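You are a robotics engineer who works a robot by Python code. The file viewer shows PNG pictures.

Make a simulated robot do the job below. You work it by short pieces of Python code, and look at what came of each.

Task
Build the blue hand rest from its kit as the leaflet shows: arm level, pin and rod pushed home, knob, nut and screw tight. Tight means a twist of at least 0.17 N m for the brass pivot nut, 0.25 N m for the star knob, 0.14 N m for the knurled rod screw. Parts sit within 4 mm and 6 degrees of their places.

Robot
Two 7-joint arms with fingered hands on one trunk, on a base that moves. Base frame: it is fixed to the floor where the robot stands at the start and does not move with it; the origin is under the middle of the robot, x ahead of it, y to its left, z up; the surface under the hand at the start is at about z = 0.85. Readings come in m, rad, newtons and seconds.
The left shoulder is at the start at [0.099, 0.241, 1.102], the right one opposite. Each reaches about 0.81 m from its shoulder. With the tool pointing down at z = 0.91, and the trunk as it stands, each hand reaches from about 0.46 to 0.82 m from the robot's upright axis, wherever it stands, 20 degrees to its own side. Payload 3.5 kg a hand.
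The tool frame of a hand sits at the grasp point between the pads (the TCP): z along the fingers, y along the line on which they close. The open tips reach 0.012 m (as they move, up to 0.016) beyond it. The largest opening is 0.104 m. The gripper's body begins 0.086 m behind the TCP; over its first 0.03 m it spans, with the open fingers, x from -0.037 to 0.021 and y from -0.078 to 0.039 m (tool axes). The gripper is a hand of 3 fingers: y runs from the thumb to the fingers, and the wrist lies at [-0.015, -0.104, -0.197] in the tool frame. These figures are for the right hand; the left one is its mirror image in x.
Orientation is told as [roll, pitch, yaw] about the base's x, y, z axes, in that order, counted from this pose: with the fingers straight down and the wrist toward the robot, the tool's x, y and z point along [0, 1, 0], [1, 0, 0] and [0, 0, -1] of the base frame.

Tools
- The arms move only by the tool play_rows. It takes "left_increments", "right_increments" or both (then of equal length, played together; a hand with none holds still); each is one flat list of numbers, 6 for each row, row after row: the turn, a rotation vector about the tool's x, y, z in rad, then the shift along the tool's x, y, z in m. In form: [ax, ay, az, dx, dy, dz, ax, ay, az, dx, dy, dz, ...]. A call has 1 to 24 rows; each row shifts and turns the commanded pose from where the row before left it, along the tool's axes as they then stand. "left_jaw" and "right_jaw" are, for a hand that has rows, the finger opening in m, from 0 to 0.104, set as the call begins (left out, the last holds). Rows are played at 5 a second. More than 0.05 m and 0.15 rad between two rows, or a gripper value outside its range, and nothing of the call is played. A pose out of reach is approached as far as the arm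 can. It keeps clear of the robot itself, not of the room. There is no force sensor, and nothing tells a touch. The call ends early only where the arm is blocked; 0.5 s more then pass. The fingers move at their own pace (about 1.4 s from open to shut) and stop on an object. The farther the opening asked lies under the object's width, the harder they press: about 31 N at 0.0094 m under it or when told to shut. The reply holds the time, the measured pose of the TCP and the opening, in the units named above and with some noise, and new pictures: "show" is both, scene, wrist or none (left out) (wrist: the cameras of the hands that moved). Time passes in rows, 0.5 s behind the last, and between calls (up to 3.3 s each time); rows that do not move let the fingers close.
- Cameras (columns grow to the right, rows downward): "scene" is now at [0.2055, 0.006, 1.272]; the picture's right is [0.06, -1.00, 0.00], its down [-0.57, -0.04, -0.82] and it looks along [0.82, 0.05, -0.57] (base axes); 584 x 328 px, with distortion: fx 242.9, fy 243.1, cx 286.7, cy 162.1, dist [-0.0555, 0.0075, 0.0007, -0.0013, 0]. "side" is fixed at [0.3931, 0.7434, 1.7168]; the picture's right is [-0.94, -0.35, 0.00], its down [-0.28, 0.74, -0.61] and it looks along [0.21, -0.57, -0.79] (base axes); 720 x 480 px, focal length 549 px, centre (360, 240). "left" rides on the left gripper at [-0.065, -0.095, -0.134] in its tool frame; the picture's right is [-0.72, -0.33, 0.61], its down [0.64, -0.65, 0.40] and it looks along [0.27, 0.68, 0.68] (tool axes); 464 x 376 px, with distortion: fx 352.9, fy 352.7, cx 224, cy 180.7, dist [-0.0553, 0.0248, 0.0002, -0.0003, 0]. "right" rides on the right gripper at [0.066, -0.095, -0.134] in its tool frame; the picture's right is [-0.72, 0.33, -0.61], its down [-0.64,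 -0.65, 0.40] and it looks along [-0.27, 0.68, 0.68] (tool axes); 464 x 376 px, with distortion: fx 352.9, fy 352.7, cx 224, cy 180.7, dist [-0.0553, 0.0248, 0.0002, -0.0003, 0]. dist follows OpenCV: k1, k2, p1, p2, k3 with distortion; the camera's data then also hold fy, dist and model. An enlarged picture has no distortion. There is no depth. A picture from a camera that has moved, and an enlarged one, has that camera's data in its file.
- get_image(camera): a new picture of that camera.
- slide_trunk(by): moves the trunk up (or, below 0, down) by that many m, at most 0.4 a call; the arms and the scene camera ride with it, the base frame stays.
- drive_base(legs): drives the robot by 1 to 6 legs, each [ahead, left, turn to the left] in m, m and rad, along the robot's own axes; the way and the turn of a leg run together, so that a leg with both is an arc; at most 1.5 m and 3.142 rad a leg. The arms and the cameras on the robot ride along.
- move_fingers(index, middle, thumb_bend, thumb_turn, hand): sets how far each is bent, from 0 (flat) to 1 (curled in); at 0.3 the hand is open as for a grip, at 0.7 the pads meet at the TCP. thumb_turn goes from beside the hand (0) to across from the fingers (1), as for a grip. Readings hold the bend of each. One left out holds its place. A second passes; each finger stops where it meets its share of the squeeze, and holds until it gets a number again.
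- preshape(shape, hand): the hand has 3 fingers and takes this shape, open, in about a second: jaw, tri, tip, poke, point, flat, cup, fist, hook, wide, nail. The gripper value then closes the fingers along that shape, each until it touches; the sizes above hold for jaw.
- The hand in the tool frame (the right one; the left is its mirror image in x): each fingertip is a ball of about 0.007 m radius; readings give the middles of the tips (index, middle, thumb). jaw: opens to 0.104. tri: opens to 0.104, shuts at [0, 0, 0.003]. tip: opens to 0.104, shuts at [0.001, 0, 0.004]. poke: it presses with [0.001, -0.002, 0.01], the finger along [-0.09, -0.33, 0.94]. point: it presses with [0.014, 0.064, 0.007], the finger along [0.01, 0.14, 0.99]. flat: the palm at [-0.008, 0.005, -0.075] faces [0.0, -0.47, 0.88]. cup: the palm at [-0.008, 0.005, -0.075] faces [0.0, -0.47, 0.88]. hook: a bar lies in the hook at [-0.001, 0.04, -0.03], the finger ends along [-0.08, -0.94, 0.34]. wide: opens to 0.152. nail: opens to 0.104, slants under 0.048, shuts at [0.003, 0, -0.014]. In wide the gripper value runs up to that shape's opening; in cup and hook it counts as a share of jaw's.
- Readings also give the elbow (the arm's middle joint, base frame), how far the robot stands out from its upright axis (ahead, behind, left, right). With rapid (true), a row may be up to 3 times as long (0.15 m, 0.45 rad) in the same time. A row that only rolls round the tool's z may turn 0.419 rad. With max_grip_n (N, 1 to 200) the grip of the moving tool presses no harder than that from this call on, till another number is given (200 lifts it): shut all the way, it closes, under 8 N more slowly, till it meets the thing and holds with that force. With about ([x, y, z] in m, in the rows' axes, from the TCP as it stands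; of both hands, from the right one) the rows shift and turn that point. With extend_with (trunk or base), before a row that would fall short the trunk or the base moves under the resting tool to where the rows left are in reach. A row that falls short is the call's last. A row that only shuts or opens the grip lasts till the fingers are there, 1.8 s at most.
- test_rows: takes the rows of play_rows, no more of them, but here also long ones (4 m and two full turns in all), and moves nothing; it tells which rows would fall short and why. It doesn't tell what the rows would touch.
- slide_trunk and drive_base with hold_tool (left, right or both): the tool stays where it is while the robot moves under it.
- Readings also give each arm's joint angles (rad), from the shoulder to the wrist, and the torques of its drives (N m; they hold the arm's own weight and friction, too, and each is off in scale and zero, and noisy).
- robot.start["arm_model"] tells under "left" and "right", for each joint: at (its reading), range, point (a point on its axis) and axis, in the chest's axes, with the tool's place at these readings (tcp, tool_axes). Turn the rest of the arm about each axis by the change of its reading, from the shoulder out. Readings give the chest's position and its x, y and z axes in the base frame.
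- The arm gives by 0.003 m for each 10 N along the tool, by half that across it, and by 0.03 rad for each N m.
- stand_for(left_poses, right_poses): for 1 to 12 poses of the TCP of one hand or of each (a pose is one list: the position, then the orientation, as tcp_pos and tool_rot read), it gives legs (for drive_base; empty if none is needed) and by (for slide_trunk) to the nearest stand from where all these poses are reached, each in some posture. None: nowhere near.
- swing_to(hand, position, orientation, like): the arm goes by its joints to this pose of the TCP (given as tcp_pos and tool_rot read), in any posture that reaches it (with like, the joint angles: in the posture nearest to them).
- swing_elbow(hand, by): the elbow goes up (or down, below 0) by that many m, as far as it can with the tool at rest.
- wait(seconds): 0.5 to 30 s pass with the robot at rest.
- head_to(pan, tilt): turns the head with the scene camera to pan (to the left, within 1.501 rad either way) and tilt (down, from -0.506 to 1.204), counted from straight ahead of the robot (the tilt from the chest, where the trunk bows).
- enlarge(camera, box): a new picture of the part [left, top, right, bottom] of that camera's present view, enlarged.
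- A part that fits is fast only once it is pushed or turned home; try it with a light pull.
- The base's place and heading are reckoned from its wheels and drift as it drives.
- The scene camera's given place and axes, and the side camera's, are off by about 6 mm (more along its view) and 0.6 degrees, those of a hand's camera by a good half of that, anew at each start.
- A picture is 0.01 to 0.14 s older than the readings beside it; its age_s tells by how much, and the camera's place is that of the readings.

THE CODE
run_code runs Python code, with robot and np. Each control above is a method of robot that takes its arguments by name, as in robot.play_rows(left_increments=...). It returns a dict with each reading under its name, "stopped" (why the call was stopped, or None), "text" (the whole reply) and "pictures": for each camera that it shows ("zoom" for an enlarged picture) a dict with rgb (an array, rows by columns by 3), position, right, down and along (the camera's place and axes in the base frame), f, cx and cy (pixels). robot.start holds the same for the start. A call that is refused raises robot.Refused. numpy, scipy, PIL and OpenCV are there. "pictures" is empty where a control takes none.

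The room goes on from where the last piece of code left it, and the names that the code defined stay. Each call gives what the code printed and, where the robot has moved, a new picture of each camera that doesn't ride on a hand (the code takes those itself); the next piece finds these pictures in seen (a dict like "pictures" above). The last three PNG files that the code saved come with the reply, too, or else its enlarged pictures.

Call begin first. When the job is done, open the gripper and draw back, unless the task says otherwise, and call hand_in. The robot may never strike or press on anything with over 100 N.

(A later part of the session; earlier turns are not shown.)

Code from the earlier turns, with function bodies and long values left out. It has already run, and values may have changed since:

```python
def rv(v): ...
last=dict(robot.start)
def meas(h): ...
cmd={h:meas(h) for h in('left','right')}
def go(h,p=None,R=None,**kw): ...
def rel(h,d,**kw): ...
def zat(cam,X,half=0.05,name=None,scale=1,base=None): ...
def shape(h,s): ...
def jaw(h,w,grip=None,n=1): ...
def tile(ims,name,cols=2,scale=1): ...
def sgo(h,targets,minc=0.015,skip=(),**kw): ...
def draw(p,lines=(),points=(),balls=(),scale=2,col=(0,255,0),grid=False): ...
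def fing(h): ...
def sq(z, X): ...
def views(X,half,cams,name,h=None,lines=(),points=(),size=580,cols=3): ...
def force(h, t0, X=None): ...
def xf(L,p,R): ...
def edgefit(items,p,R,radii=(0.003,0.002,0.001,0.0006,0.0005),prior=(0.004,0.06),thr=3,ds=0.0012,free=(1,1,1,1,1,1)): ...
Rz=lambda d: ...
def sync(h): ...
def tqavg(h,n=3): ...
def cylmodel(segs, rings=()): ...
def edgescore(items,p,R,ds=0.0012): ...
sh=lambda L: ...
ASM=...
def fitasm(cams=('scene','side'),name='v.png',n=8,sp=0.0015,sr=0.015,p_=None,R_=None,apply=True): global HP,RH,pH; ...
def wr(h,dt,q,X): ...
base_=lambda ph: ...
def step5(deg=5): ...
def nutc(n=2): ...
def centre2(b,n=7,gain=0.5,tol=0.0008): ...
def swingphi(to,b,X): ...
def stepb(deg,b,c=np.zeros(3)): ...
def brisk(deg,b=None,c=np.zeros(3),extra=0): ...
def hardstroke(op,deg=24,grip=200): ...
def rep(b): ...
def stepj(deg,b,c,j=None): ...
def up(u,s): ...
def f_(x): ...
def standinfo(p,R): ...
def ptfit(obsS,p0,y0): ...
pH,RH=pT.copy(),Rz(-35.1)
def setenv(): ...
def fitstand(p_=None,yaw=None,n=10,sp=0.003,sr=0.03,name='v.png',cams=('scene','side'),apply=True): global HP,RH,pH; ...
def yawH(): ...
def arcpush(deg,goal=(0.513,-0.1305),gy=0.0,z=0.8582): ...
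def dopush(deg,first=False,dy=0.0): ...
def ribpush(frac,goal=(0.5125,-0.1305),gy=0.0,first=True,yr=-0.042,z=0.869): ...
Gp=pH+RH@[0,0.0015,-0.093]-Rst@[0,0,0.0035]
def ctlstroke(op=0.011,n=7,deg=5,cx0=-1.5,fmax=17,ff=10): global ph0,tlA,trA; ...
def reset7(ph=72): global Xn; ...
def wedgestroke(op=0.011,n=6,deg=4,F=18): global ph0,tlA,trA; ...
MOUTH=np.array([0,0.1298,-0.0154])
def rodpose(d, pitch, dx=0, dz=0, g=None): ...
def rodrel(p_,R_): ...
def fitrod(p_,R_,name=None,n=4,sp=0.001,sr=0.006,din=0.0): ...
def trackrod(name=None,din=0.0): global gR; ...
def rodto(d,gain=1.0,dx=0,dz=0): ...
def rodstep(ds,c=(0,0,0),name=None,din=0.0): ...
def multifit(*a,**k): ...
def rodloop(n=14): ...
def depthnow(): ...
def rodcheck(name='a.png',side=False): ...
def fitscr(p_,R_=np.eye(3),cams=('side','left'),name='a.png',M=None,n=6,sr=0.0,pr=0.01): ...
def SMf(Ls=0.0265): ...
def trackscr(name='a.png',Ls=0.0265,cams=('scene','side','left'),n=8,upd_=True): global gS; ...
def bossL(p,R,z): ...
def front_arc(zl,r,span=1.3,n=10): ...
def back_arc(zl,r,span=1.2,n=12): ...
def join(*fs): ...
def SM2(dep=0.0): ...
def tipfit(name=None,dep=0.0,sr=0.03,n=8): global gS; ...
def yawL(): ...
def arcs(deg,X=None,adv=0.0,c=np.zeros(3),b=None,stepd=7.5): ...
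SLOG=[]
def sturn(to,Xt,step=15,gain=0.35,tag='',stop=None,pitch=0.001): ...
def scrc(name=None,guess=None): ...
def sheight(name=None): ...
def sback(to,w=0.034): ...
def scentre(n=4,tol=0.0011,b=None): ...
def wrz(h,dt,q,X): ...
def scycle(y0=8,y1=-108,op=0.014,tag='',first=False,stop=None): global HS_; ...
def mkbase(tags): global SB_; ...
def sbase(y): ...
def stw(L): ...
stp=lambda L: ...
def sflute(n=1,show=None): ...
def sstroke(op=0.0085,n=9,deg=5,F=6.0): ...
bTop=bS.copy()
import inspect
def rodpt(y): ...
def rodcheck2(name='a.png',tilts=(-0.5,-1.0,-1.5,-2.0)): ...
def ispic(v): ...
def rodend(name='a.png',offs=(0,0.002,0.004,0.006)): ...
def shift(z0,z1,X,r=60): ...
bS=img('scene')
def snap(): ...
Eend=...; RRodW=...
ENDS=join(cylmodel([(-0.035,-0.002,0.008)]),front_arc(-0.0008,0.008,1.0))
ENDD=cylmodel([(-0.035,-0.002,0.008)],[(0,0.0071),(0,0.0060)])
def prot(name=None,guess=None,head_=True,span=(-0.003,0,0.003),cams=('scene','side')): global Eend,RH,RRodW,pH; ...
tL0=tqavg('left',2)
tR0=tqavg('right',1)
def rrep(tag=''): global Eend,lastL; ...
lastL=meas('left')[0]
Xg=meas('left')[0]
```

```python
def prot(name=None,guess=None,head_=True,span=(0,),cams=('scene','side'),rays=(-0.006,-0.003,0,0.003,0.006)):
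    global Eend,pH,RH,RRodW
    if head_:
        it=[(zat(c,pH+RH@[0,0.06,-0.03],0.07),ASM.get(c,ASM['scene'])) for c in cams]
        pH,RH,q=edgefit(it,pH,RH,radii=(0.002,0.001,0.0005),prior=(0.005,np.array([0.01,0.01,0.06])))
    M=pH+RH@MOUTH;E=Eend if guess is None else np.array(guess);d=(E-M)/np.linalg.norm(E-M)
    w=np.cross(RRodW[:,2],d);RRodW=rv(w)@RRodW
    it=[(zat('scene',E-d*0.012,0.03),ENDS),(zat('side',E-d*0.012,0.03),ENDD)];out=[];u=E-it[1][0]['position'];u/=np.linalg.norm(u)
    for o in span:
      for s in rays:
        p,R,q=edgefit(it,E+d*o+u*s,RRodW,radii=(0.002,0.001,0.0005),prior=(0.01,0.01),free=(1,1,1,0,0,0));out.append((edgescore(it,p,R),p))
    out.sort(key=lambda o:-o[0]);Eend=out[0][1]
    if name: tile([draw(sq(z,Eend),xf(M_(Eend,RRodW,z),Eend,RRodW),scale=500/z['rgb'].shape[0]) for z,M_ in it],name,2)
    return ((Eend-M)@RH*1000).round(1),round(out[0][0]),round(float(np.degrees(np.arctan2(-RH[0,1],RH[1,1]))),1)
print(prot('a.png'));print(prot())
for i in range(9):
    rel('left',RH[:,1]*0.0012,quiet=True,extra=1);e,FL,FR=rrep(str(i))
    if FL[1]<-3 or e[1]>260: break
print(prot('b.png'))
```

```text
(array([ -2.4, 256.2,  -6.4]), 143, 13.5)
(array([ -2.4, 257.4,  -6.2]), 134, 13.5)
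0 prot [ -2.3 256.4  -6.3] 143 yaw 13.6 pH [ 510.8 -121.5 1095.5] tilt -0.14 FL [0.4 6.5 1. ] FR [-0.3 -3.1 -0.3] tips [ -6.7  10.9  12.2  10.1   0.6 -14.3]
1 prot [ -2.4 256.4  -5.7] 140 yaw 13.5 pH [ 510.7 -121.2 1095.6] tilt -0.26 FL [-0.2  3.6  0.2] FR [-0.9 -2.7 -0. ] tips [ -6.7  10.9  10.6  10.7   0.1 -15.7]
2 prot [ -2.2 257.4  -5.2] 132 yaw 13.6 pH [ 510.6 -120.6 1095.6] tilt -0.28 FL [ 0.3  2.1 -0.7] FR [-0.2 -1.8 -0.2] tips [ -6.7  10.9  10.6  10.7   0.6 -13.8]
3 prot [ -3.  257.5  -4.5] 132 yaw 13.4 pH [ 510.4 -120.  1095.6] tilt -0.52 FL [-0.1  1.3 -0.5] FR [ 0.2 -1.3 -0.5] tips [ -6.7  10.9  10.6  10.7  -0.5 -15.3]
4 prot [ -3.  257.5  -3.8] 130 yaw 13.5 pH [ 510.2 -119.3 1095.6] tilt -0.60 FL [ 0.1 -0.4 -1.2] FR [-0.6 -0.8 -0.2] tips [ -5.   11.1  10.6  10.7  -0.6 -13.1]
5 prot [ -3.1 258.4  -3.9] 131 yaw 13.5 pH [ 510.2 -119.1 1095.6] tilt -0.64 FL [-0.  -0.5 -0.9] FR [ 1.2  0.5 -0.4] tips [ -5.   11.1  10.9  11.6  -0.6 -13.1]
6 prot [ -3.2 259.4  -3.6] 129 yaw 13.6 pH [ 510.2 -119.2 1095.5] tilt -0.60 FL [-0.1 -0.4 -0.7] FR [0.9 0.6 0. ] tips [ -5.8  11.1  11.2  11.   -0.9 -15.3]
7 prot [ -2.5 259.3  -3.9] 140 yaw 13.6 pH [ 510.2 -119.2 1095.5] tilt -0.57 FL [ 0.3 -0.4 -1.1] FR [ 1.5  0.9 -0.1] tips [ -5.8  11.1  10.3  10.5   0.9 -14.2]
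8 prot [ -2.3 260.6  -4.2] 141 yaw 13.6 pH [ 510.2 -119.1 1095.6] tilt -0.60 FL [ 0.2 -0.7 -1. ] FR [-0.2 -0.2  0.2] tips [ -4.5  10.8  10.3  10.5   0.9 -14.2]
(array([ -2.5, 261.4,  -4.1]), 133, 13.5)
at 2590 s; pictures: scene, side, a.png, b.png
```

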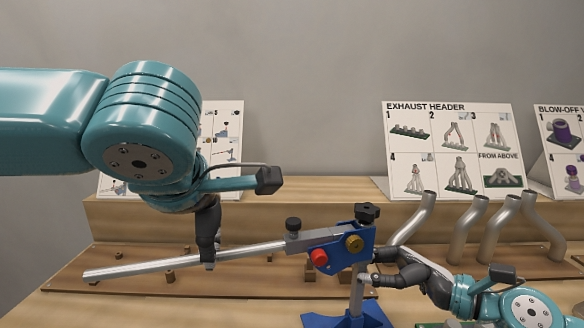

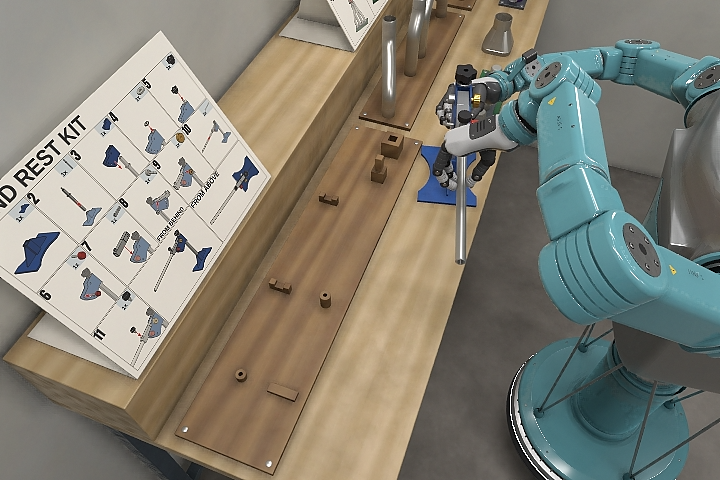

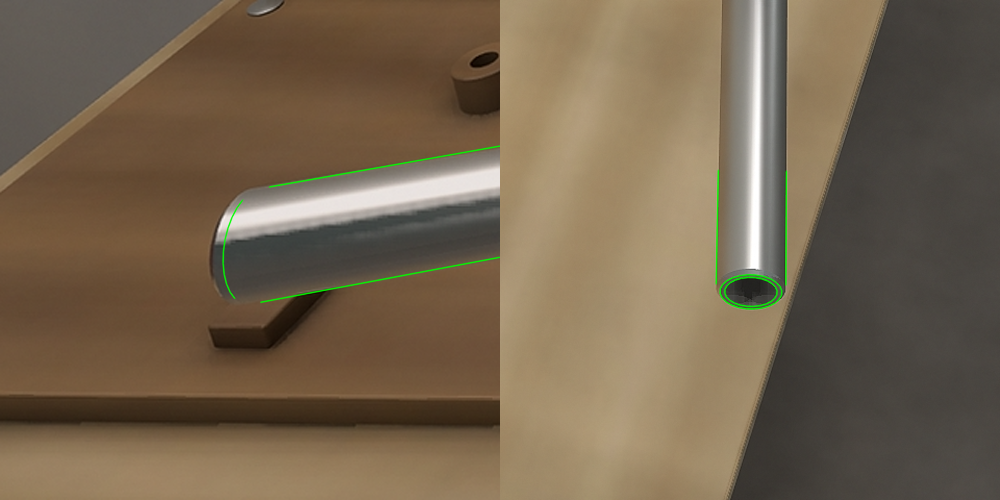

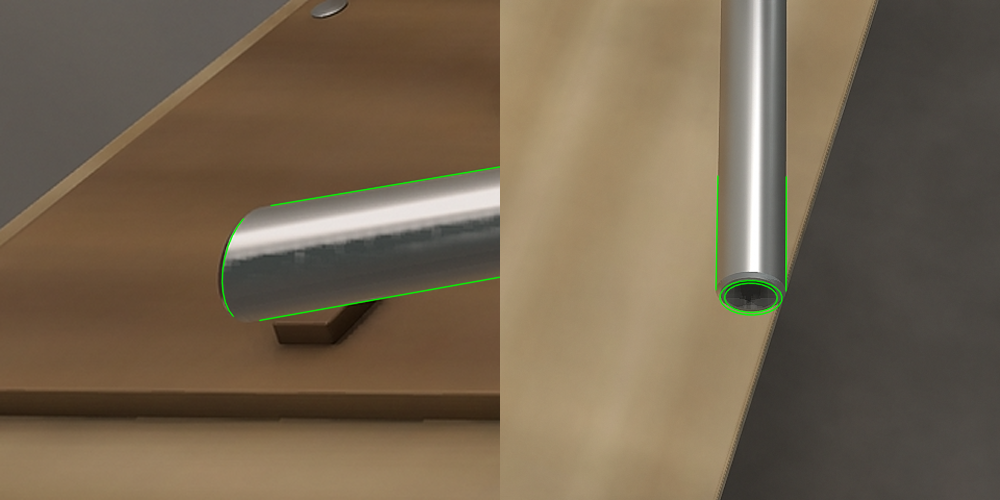

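```python
rel('left',-RH[:,1]*0.005,quiet=True,extra=1);rrep('in')
def swingback(da):
    global pH,RH,Eend,lastL,RRodW
    C=pH.copy();Q=Rz(da);p,R=cmd['left'];F=force('left',tL0)@RH
    c=-RH[:,1]*np.clip((1.5-F[1])/2000,-0.001,0.001)
    p1=C+Q@(p+c-C);go('left',p1,Q@R,quiet=True,extra=1)
    RH=Rz(da*0.7)@RH;Eend=C+Q@(Eend-C);lastL=meas('left')[0]
    return rrep('%.1f'%da)
for i in range(4):
    e,FL,FR=swingback(-1.2)
    if abs(FL[0])>5 or abs(FL[1])>6: break
```

```text
in prot [ -3.1 257.5  -3.6] 129 yaw 13.4 pH [ 510.3 -119.3 1095.6] tilt -0.56 FL [-0.3  1.4 -0.3] FR [ 2.3  1.1 -0.2] tips [ -4.5  10.8  10.3  10.5   0.9 -14.2]
-1.2 prot [  3.  257.5  -3.5] 133 yaw 12.9 pH [ 509.7 -119.3 1095.7] tilt -0.65 FL [-0.6  0.8 -0.9] FR [ 0.8  0.  -0.1] tips [ -5.8  11.6  11.2  11.9  -0.6 -15.4]
-1.2 prot [  3.6 257.3  -4.1] 133 yaw 11.9 pH [ 509.2 -120.3 1095.7] tilt -0.44 FL [-1.9  1.5  0.2] FR [ 1.7  0.6 -0.7] tips [ -6.    9.5  10.8  10.9  -0.6 -15.4]
-1.2 prot [  3.7 256.4  -4.1] 145 yaw 10.6 pH [ 509.3 -120.4 1095.7] tilt -0.39 FL [-1.5  0.5 -0.6] FR [ 0.5 -0.4 -0.3] tips [ -6.    9.5  10.8  10.9  -0.6 -15.4]
-1.2 prot [  9.2 256.7  -7.8] 137 yaw 10.4 pH [ 510.5 -120.8 1095.2] tilt 0.27 FL [-1.3  1.6 -0.7] FR [ 1.  -1.2 -0.3] tips [ -6.    9.5  10.8  10.9  -0.6 -15.4]
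at 2594 s; pictures: scene, side, 6141_zoom.png, 6143_zoom.png, 6145_zoom.png
```

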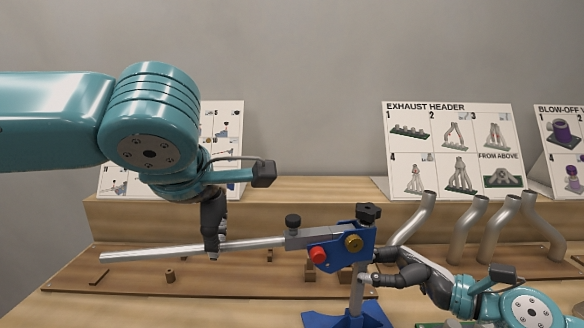

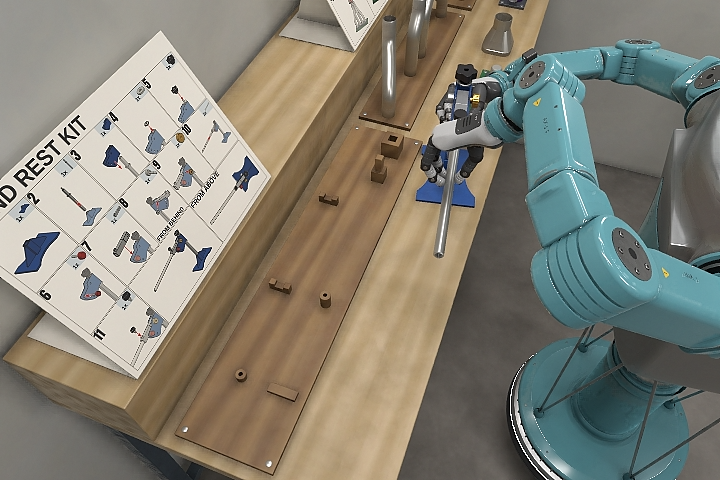

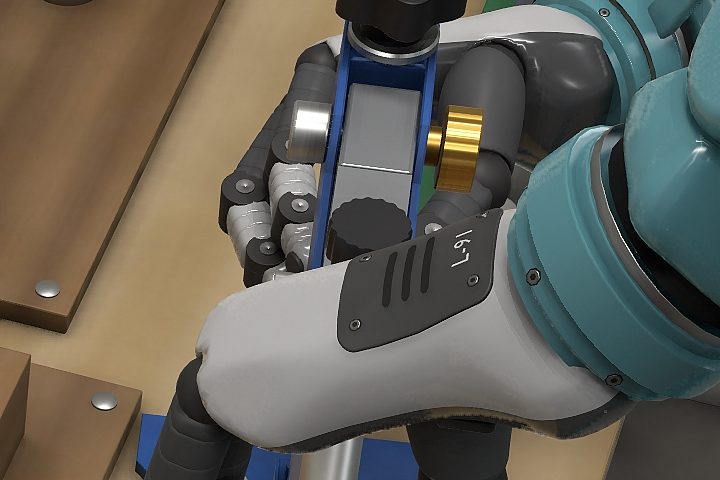

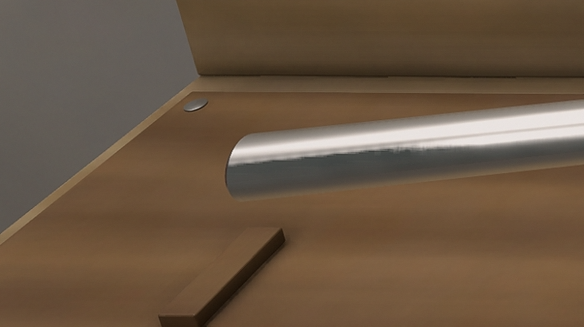

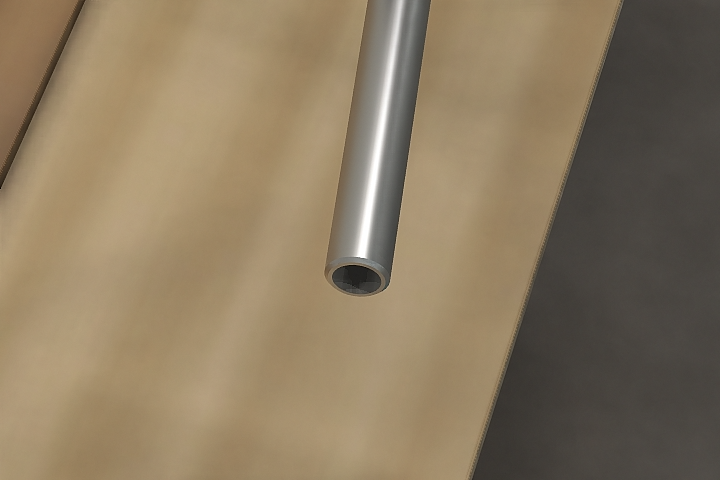

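```python
RH=Rz(-1.0)@RH;fitasm(name=None);print(prot())
def swingback(da):
    global pH,RH,Eend,lastL,RRodW
    C=pH.copy();Q=Rz(da);p,R=cmd['left'];F=force('left',tL0)@RH
    c=-RH[:,1]*np.clip((1.5-F[1])/2000,-0.001,0.001)
    p1=C+Q@(p+c-C);go('left',p1,Q@R,quiet=True,extra=1)
    RH=Q@RH;Eend=C+Q@(Eend-C);lastL=meas('left')[0]
    return rrep('%.1f'%da)
for i in range(7):
    e,FL,FR=swingback(-1.35)
    if abs(FL[0])>5 or abs(FL[1])>6: break
fitstand(n=6,sp=0.0015,sr=0.012,name='a.png',apply=False)
```

```text
head [ 0.5105 -0.1208  1.0951] [ 0.3   0.01 10.44] (596, 0.17)
(array([  9.3, 257.8,  -6.6]), 132, 10.4)
-1.4 prot [ 11.5 256.8  -9.3] 148 yaw 9.6 pH [ 511.  -120.9 1095.1] tilt 0.52 FL [-1.7  2.2 -0.4] FR [ 3.7  1.2 -0.3] tips [ -6.    9.5  10.8  10.9  -0.6 -15.4]
-1.4 prot [  8.  257.1  -7.2] 152 yaw 7.7 pH [ 510.9 -120.7 1095.1] tilt 0.16 FL [-2.3  1.   0.1] FR [2.8 0.8 0.3] tips [ -6.    9.5  10.8  10.9   0.  -16.6]
-1.4 prot [  7.9 256.9  -6.7] 147 yaw 6.7 pH [ 511.  -120.6 1095.2] tilt 0.08 FL [-1.3  1.8 -0.8] FR [2.1 0.  0.6] tips [ -6.    9.5  10.8  10.9   0.  -16.6]
-1.4 prot [  6.5 257.1  -5.7] 145 yaw 4.9 pH [ 510.9 -120.4 1095.4] tilt -0.09 FL [-2.   1.5 -0.8] FR [4.6 1.6 0.3] tips [ -6.    9.5  10.8  10.9   0.  -16.6]
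-1.4 prot [  8.6 257.   -6.8] 144 yaw 4.0 pH [ 511.5 -120.5 1095.1] tilt 0.14 FL [-1.9  1.7 -1. ] FR [4.  0.8 0.5] tips [ -4.8   9.7  10.8  10.9  -0.1 -14.8]
-1.4 prot [  9.7 256.9  -6.9] 152 yaw 2.7 pH [ 511.5 -120.4 1095.1] tilt 0.19 FL [-2.   1.5 -0.4] FR [ 3.5 -0.4  1. ] tips [ -6.3   9.8  10.6  11.   -0.1 -14.8]
-1.4 prot [  7.4 257.5  -5.8] 155 yaw 1.3 pH [ 511.4 -120.3 1095.3] tilt -0.01 FL [-0.7  0.7 -1.9] FR [3.8 0.9 0.6] tips [ -6.4  10.7  10.6  11.   -0.1 -14.8]
scores [771, 767, 765, 764, 753] (907, 0.21)
head [ 0.513  -0.1205  1.0961] yaw 3.2 tilt [ 0.5 -0.1] base centre [ 0.511  -0.1202  0.8506] {'BL': [0.5681, -0.0318, 0.8503], 'FL': [0.4443, -0.0388, 0.8513], 'FR': [0.4539, -0.2086, 0.851], 'BR': [0.5777, -0.2016, 0.85]}
at 2599 s; pictures: scene, side, a.png
```

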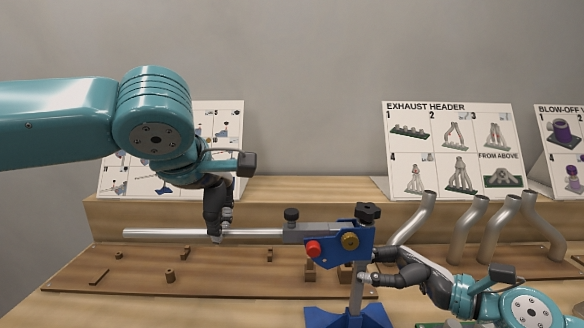

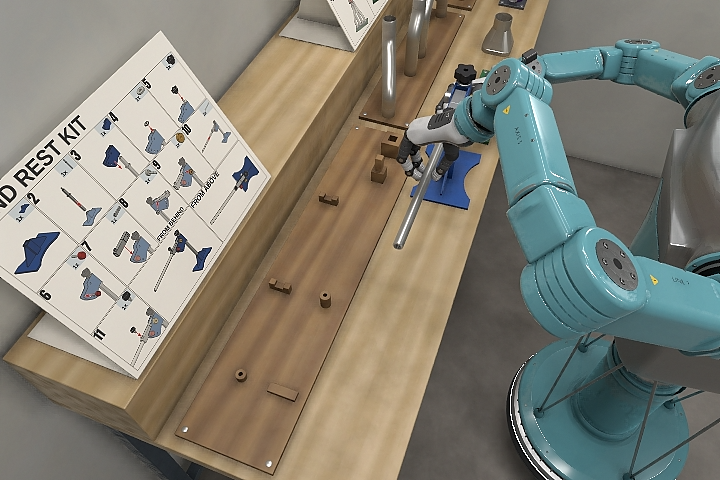

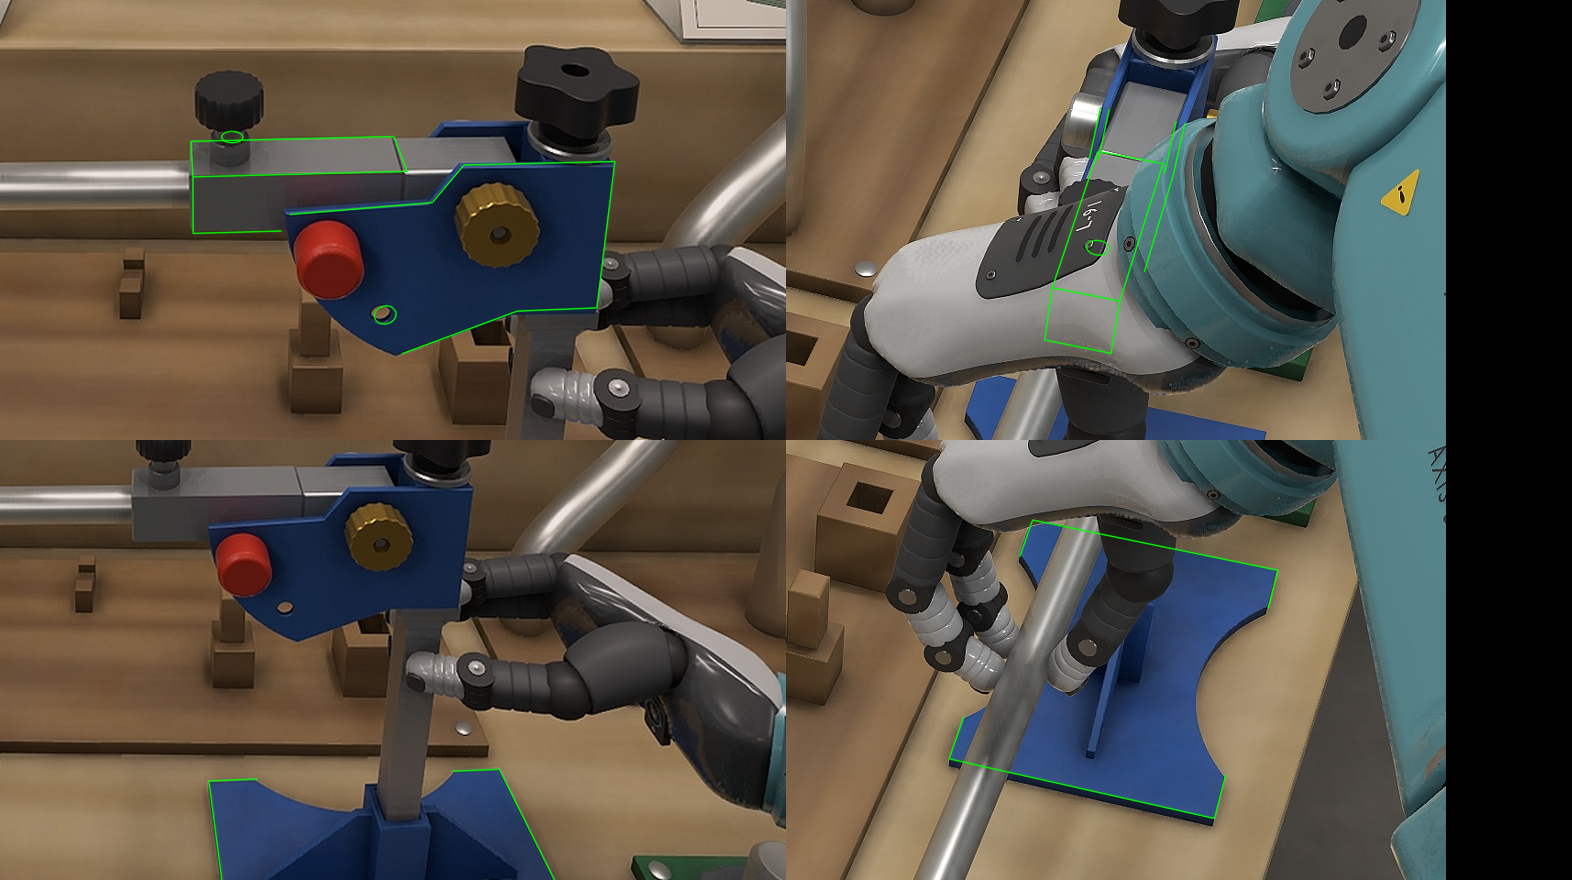

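```python
for da in (-1.2,-1.2):
    e,FL,FR=swingback(da)
e,FL,FR=swingback(1.2);e,FL,FR=swingback(1.0)
fitstand(n=6,sp=0.0015,sr=0.012,name='a.png',apply=False)
print([np.round(l*1000,1).tolist() for l in ASM['scene']])
print(bS.keys() if isinstance(bS,dict) else bS, bTop, Gp)
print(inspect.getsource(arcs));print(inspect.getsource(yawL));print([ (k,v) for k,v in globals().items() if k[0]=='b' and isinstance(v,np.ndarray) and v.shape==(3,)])
print(sorted(set(L['tag'] for L in SLOG)))
```

```text
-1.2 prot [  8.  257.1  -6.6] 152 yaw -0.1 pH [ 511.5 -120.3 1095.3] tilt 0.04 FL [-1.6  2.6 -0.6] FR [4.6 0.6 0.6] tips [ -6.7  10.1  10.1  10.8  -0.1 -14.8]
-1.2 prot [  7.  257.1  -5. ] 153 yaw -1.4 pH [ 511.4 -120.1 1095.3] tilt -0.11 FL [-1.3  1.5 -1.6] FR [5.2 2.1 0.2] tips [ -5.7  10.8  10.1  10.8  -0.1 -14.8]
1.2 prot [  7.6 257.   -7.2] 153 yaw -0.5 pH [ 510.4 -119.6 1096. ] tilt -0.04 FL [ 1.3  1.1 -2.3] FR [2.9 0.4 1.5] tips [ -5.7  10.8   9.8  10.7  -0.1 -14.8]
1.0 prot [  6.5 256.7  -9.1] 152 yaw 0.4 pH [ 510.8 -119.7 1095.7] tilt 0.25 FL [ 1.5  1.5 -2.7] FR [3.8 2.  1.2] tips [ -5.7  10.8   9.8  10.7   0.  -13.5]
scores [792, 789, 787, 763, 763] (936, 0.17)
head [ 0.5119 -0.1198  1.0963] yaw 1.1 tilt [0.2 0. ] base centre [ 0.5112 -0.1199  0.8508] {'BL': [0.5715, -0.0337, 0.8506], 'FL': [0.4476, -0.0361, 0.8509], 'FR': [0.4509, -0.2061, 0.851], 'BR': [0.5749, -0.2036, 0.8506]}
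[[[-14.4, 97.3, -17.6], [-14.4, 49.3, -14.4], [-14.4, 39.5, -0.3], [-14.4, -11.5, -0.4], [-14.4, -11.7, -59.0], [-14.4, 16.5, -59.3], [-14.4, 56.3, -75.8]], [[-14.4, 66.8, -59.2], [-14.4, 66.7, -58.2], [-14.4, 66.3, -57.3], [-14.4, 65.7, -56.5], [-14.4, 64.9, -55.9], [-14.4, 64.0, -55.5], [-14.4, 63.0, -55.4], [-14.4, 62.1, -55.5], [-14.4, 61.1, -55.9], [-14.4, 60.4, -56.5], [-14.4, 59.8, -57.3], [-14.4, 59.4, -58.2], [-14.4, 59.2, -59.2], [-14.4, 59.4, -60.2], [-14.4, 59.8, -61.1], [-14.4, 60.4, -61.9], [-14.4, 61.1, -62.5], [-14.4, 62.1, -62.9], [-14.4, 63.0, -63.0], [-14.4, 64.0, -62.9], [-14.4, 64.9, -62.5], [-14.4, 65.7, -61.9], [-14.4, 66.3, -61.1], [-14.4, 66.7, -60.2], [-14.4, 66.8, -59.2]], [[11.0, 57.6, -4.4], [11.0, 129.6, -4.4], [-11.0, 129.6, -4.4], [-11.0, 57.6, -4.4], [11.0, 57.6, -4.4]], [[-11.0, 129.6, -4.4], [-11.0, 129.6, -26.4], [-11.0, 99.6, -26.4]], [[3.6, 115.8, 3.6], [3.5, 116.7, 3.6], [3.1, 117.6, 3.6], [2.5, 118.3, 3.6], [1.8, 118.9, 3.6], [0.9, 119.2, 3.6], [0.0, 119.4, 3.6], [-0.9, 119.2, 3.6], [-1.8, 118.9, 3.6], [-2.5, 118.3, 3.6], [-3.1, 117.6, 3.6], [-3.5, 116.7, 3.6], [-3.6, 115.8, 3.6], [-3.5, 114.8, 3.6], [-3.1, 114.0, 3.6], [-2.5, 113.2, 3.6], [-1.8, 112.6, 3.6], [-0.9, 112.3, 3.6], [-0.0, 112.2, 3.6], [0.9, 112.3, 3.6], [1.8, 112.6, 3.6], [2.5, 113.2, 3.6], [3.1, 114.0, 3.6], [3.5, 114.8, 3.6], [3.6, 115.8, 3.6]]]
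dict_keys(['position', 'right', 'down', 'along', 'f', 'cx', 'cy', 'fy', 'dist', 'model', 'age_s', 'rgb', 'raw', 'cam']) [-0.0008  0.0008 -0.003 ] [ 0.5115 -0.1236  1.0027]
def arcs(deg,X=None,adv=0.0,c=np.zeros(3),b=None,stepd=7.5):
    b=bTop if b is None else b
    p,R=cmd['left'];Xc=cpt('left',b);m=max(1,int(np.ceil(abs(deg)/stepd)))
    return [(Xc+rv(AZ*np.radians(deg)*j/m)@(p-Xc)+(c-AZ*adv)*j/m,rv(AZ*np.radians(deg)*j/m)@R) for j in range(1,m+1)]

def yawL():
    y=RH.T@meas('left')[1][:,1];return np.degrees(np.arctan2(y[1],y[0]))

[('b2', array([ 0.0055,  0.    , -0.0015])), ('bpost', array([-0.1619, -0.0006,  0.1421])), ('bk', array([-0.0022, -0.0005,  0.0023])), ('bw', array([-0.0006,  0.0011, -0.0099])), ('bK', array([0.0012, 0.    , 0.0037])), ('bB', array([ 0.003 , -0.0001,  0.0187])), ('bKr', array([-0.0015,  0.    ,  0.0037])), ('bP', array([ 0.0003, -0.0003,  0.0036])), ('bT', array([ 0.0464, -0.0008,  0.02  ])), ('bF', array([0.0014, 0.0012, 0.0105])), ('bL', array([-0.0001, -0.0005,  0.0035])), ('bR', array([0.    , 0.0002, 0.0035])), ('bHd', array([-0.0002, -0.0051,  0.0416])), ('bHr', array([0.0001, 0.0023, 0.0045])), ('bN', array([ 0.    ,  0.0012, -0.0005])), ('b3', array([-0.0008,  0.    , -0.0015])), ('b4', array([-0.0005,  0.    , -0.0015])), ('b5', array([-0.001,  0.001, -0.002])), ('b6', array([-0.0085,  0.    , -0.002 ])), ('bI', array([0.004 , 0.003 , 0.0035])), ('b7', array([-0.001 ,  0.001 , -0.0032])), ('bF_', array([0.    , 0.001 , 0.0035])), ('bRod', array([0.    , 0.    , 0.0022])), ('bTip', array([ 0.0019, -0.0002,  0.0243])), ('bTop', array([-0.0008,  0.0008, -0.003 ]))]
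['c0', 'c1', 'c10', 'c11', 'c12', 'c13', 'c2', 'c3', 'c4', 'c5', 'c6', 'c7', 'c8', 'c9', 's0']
at 2603 s; pictures: scene, side, a.png
```

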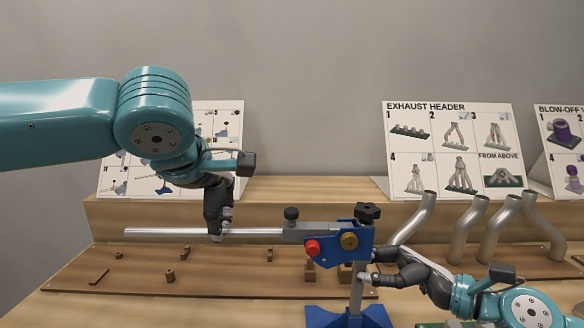

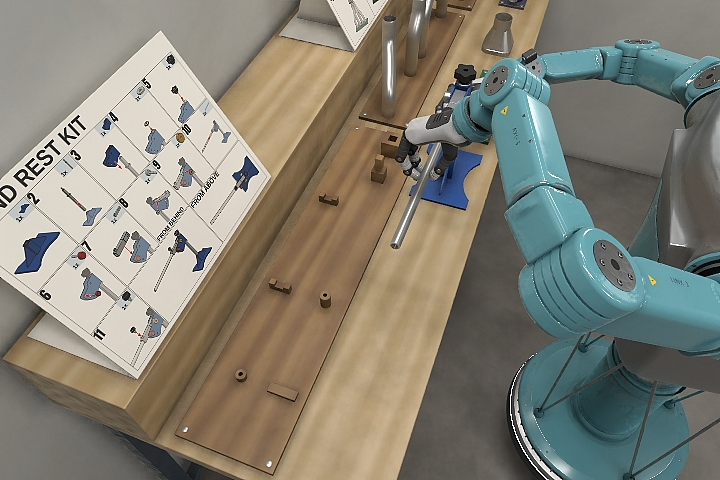

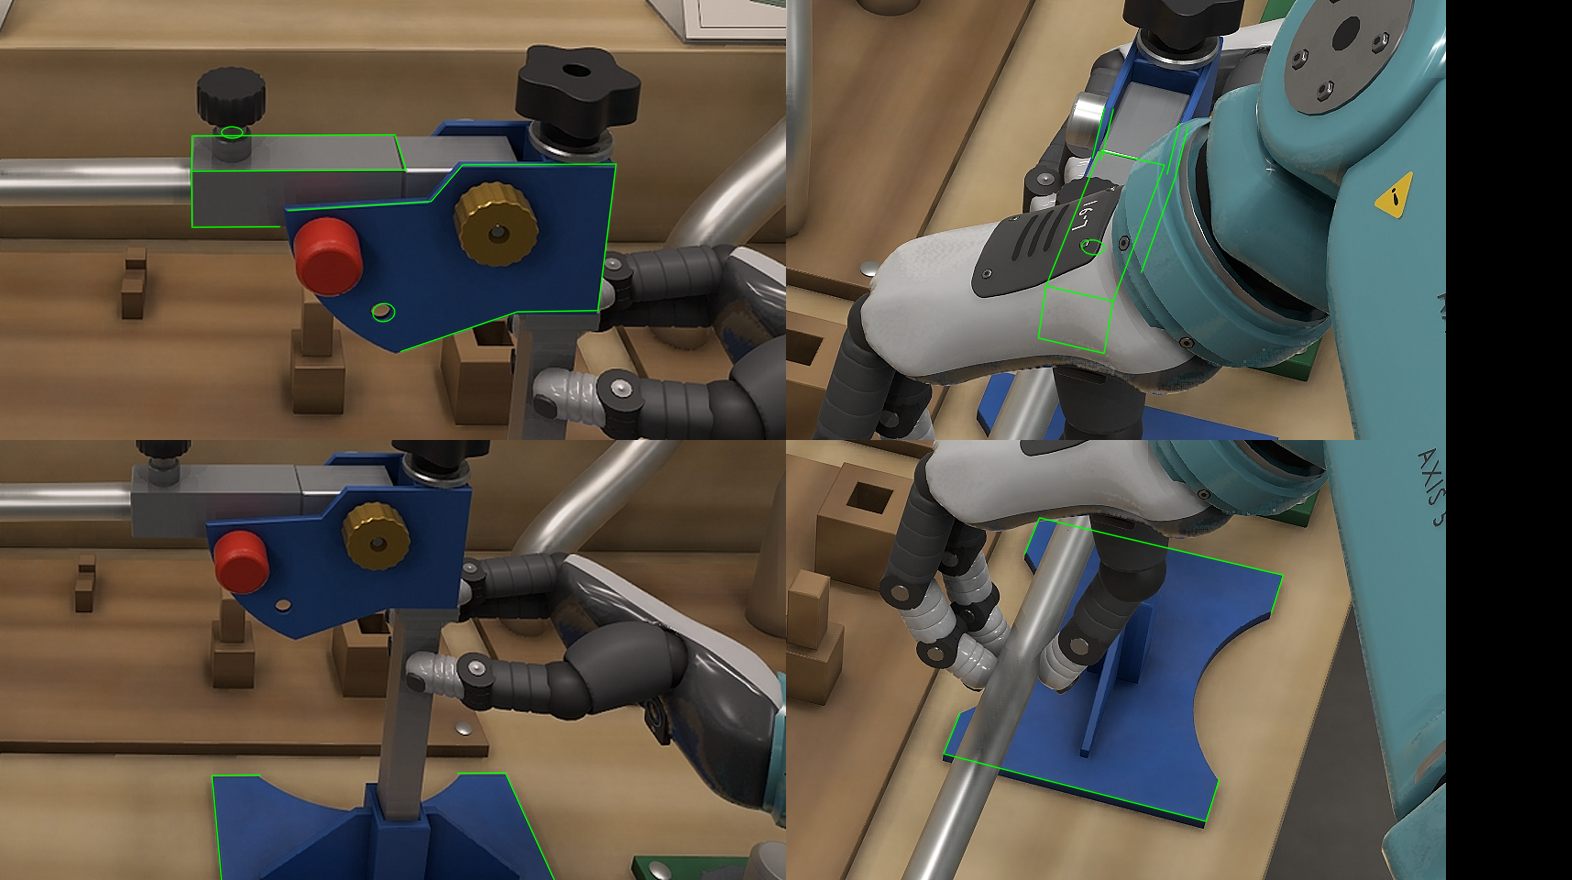

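```python
import linecache,re
ks=sorted([k for k in linecache.cache if k.startswith('code')],key=lambda k:int(re.sub(r'\D','',k)))
bS=np.array([-0.0008,0.0008,-0.003])
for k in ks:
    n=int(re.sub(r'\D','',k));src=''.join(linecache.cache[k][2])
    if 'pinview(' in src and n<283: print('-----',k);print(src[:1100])
```

```text
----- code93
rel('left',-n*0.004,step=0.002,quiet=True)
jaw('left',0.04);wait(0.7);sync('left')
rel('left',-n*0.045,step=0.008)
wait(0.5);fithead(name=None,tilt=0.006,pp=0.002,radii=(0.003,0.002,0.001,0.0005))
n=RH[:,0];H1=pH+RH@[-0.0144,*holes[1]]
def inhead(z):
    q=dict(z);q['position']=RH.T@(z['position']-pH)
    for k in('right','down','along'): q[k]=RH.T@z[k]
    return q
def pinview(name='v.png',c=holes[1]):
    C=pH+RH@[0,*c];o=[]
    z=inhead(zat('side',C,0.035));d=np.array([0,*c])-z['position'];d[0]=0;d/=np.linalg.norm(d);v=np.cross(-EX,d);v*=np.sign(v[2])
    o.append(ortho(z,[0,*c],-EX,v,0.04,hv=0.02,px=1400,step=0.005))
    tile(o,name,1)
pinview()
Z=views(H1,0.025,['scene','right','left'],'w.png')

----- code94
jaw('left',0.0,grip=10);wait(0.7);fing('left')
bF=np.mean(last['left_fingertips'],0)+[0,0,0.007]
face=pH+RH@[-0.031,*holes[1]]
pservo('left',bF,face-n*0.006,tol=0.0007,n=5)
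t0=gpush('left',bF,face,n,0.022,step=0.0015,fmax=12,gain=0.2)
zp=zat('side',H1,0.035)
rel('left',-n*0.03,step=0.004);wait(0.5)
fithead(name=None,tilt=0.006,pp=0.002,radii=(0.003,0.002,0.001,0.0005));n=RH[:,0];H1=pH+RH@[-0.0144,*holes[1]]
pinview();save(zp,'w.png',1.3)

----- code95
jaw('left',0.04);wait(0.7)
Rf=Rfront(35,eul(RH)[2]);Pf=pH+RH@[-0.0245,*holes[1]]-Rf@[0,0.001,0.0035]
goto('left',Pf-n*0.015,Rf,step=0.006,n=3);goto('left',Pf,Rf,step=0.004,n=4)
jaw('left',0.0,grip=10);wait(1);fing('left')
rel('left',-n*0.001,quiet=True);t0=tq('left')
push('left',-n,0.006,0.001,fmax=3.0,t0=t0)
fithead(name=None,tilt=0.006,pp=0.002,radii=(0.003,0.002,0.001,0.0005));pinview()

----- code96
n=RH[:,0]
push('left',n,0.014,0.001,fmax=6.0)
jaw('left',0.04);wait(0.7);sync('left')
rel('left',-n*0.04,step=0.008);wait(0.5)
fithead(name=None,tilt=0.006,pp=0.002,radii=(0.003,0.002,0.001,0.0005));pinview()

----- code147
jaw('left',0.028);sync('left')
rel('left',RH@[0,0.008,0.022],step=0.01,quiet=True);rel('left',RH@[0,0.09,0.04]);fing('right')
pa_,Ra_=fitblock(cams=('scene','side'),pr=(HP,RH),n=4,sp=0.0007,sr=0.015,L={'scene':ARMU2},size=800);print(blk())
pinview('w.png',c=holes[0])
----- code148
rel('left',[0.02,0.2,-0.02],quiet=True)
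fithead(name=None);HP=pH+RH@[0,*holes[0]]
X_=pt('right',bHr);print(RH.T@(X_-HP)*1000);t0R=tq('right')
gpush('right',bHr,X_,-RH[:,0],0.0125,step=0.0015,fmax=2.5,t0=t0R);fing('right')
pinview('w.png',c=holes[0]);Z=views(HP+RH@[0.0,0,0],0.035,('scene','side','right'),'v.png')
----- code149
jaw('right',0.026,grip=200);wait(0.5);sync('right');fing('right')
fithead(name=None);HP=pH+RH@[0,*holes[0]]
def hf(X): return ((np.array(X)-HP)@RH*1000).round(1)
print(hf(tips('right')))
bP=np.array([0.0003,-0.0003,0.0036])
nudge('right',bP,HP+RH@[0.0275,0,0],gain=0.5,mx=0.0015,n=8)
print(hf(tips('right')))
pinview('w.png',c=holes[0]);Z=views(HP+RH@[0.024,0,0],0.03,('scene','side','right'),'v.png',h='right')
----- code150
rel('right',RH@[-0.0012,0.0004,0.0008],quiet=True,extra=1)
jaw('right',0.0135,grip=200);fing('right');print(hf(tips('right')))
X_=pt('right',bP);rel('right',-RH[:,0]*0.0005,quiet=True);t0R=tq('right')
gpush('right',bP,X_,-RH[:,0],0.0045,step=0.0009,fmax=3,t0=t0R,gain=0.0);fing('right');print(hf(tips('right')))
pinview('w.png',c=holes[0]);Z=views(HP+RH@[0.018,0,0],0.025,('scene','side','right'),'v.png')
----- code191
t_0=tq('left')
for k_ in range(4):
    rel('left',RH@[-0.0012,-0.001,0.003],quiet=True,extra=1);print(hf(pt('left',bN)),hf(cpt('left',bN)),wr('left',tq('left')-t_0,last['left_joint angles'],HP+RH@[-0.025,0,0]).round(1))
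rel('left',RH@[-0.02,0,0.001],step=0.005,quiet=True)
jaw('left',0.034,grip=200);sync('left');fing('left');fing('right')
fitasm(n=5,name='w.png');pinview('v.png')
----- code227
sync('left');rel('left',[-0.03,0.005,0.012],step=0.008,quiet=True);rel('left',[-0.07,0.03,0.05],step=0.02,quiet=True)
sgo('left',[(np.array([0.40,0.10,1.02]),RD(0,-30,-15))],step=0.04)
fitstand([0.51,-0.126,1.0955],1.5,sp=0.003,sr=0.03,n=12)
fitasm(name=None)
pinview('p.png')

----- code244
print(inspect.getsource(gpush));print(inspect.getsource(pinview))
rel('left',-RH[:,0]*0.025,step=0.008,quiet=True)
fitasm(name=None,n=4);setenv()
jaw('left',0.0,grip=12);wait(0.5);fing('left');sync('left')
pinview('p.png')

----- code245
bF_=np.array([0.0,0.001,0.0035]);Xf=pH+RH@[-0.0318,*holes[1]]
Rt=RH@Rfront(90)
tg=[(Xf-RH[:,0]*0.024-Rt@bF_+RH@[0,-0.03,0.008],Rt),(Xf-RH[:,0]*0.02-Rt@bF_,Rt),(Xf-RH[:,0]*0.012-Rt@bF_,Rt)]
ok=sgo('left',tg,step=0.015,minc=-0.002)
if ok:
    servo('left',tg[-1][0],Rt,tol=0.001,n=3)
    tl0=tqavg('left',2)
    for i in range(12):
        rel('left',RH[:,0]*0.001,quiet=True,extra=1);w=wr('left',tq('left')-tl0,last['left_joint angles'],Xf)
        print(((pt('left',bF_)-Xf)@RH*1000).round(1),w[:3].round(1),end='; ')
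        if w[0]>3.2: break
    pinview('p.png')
at 2603 s; pictures: none, as the robot has not moved
```

```python
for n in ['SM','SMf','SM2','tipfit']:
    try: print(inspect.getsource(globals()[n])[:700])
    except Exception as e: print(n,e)
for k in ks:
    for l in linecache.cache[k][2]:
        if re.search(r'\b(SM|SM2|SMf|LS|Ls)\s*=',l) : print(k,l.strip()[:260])
XB=pH+RH@[0,0.116,0.0033]
z=zat('scene',XB+[0,0,0.006],0.016,'a.png',2.2)
z=zat('left',XB+[0,0,0.006],0.016,'b.png',2.2)
```

```text
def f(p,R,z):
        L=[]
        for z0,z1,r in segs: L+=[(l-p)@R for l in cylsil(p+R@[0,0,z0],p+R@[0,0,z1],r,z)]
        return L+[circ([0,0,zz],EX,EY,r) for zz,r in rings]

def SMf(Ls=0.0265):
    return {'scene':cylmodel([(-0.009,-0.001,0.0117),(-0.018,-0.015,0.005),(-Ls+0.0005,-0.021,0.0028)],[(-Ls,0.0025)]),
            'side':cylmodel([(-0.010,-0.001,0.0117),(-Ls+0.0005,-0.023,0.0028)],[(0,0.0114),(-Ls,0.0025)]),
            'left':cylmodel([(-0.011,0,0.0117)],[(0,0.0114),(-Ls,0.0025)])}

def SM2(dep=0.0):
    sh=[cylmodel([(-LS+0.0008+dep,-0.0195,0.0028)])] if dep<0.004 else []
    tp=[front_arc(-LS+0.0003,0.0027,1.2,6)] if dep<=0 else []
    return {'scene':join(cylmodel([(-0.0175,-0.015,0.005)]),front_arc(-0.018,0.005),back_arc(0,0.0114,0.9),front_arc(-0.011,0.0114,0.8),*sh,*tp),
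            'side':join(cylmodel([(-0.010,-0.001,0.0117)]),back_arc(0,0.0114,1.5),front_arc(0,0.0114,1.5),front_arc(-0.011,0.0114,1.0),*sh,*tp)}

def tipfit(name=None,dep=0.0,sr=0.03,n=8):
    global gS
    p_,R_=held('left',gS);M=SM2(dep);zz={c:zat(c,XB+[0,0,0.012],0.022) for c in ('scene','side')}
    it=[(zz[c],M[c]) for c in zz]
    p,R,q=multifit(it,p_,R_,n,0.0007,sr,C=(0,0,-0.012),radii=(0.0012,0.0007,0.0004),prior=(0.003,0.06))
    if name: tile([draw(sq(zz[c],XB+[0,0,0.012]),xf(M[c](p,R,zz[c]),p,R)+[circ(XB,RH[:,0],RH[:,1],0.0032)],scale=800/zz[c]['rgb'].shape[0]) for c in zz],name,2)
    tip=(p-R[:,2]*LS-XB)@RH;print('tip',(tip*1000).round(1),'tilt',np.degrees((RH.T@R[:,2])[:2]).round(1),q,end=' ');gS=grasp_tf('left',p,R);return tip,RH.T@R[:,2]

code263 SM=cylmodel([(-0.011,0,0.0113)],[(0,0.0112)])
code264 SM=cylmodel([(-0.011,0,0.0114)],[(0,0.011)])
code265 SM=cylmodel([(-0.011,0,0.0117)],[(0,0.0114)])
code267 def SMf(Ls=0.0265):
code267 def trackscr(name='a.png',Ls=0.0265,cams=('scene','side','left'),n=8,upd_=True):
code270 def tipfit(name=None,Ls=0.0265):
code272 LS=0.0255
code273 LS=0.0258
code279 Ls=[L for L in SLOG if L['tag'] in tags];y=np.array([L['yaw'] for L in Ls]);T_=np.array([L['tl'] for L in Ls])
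at 2603 s; pictures: a.png, b.png
```

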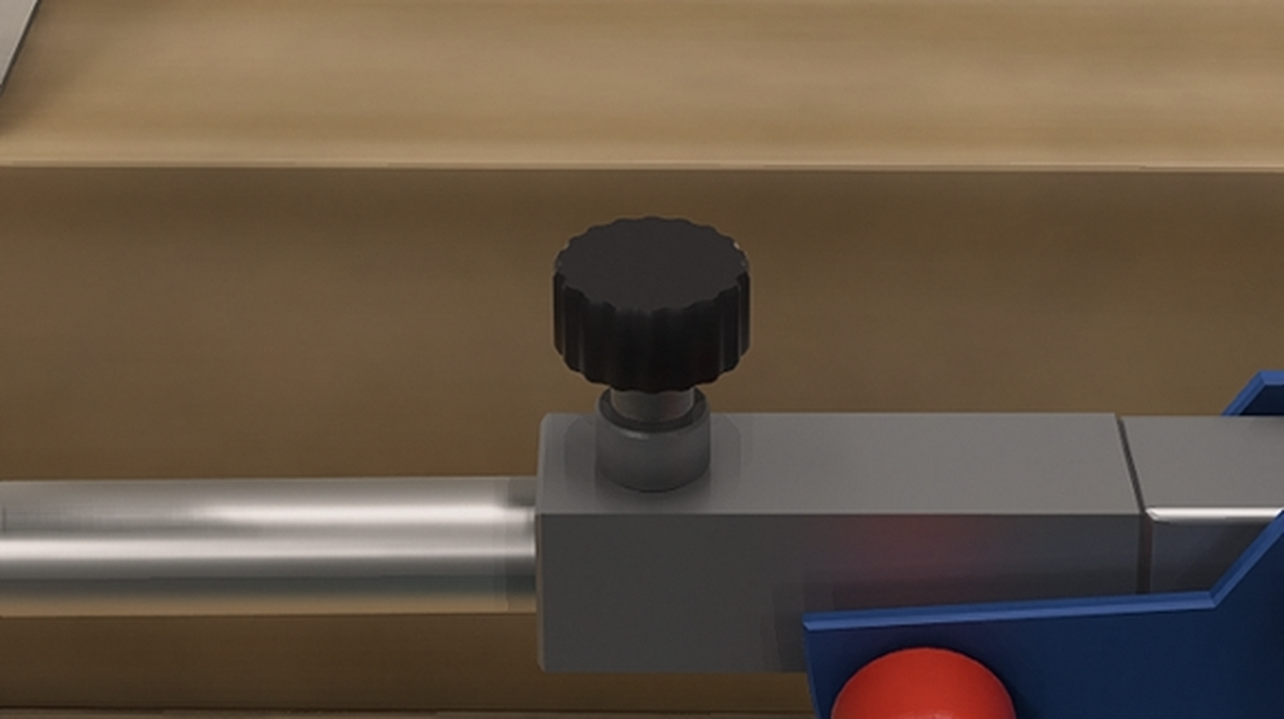

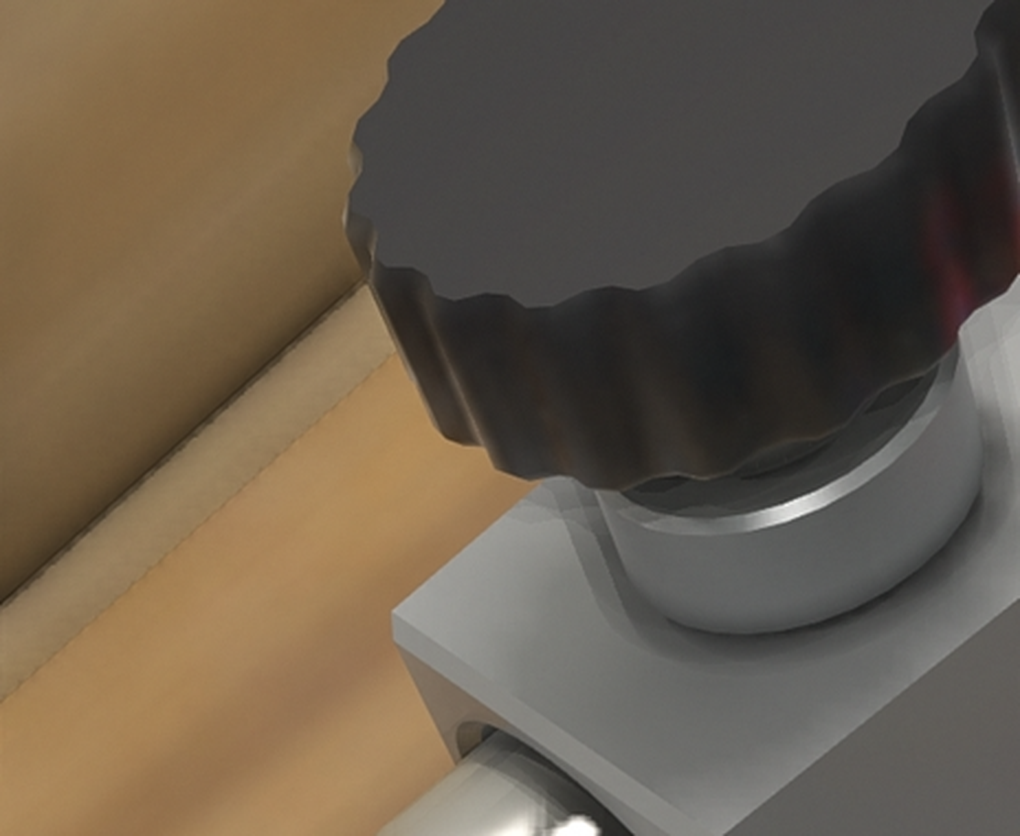

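```python
def tnow():
    m=re.search(r'(\d+\.\d+) s',last['text']);return float(m.group(1)) if m else None
print([k for k in last.keys()][:12]);print(last['text'][:200])
rel('left',RH@[0.002,0,-0.003],quiet=True,extra=1);rrep('down')
jaw('left',0.04,grip=200);sync('left');rrep('open')
sgo('left',[(cmd['left'][0]+[0,0,0.03],cmd['left'][1]),(cmd['left'][0]+[0.01,-0.03,0.08],cmd['left'][1])],step=0.03,minc=0.01);lastL=meas('left')[0];rrep('up')
shape('left','tri');jaw('left',0.034,grip=200);sync('left');lastL=meas('left')[0];rrep('tri');fing('left')
```

```text
['stopped', 'text', 'clock', 'left_tcp_pos', 'left_tool_rot', 'left_width', 'left_shape', 'left_bend', 'left_fingertips', 'left_joint angles', 'left_joint torques', 'left_elbow']
clock: 2602.7
left_tcp_pos: [0.5145, 0.1107, 1.0798]
left_tool_rot: [0.001, 0.002, -0.008]
left_width: 0.012
left_shape: jaw
left_bend: [0.67, 0.67, 0.64, 1.0]
left_fingertips: [[-0.0057, 0.0108, 0.00
down prot [  8.4 256.4 -11.3] 152 yaw 0.1 pH [ 510.2 -118.9 1096.3] tilt -0.09 FL [0.7 1.8 0. ] FR [3.5 0.8 1.4] tips [ -5.7  10.8   9.8  10.7   0.5 -13.9]
open prot [  8.6 253.6 -11. ] 94 yaw 0.3 pH [ 510.4 -118.7 1096. ] tilt -0.32 FL [ 1.4  0.7 -2.4] FR [2.9 1.7 1.5] tips [ -5.9  26.8   9.9  27.2   0.1 -28.7]
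left pos [0.5249 0.0794 1.1562] rpy [ 0.1  0.2 -0.6] err mm [-1.3 -0.1 -0.2] deg [ 0.1  0.1 -0. ] w 0.0398 q [ 2.48  0.4  -1.67  1.51  1.62 -1.48  1.1 ]
up prot [ 10.5 249.  -12.5] 80 yaw 0.4 pH [ 511.3 -118.5 1095.4] tilt -0.62 FL [-0.1  0.9 -1.4] FR [5.1 4.2 1.5] tips [ -5.9  26.8   9.9  27.2   0.1 -28.7]
tri prot [  9.9 246.3 -12.6] 86 yaw 0.3 pH [ 510.8 -118.5 1095.6] tilt -0.64 FL [ 0.5  0.9 -1.3] FR [3.3 2.7 1.5] tips [ -7.7  22.4   9.5  23.6  -0.6 -23.8]
left w 0.0333 tips [ -7.7  22.4   4.8   9.5  23.6   4.6  -0.6 -23.8   3.2] bend [0.58, 0.57, 0.57, 1.0]
at 2609 s; pictures: scene, side, 6313_zoom.png, 6315_zoom.png, 6317_zoom.png
```

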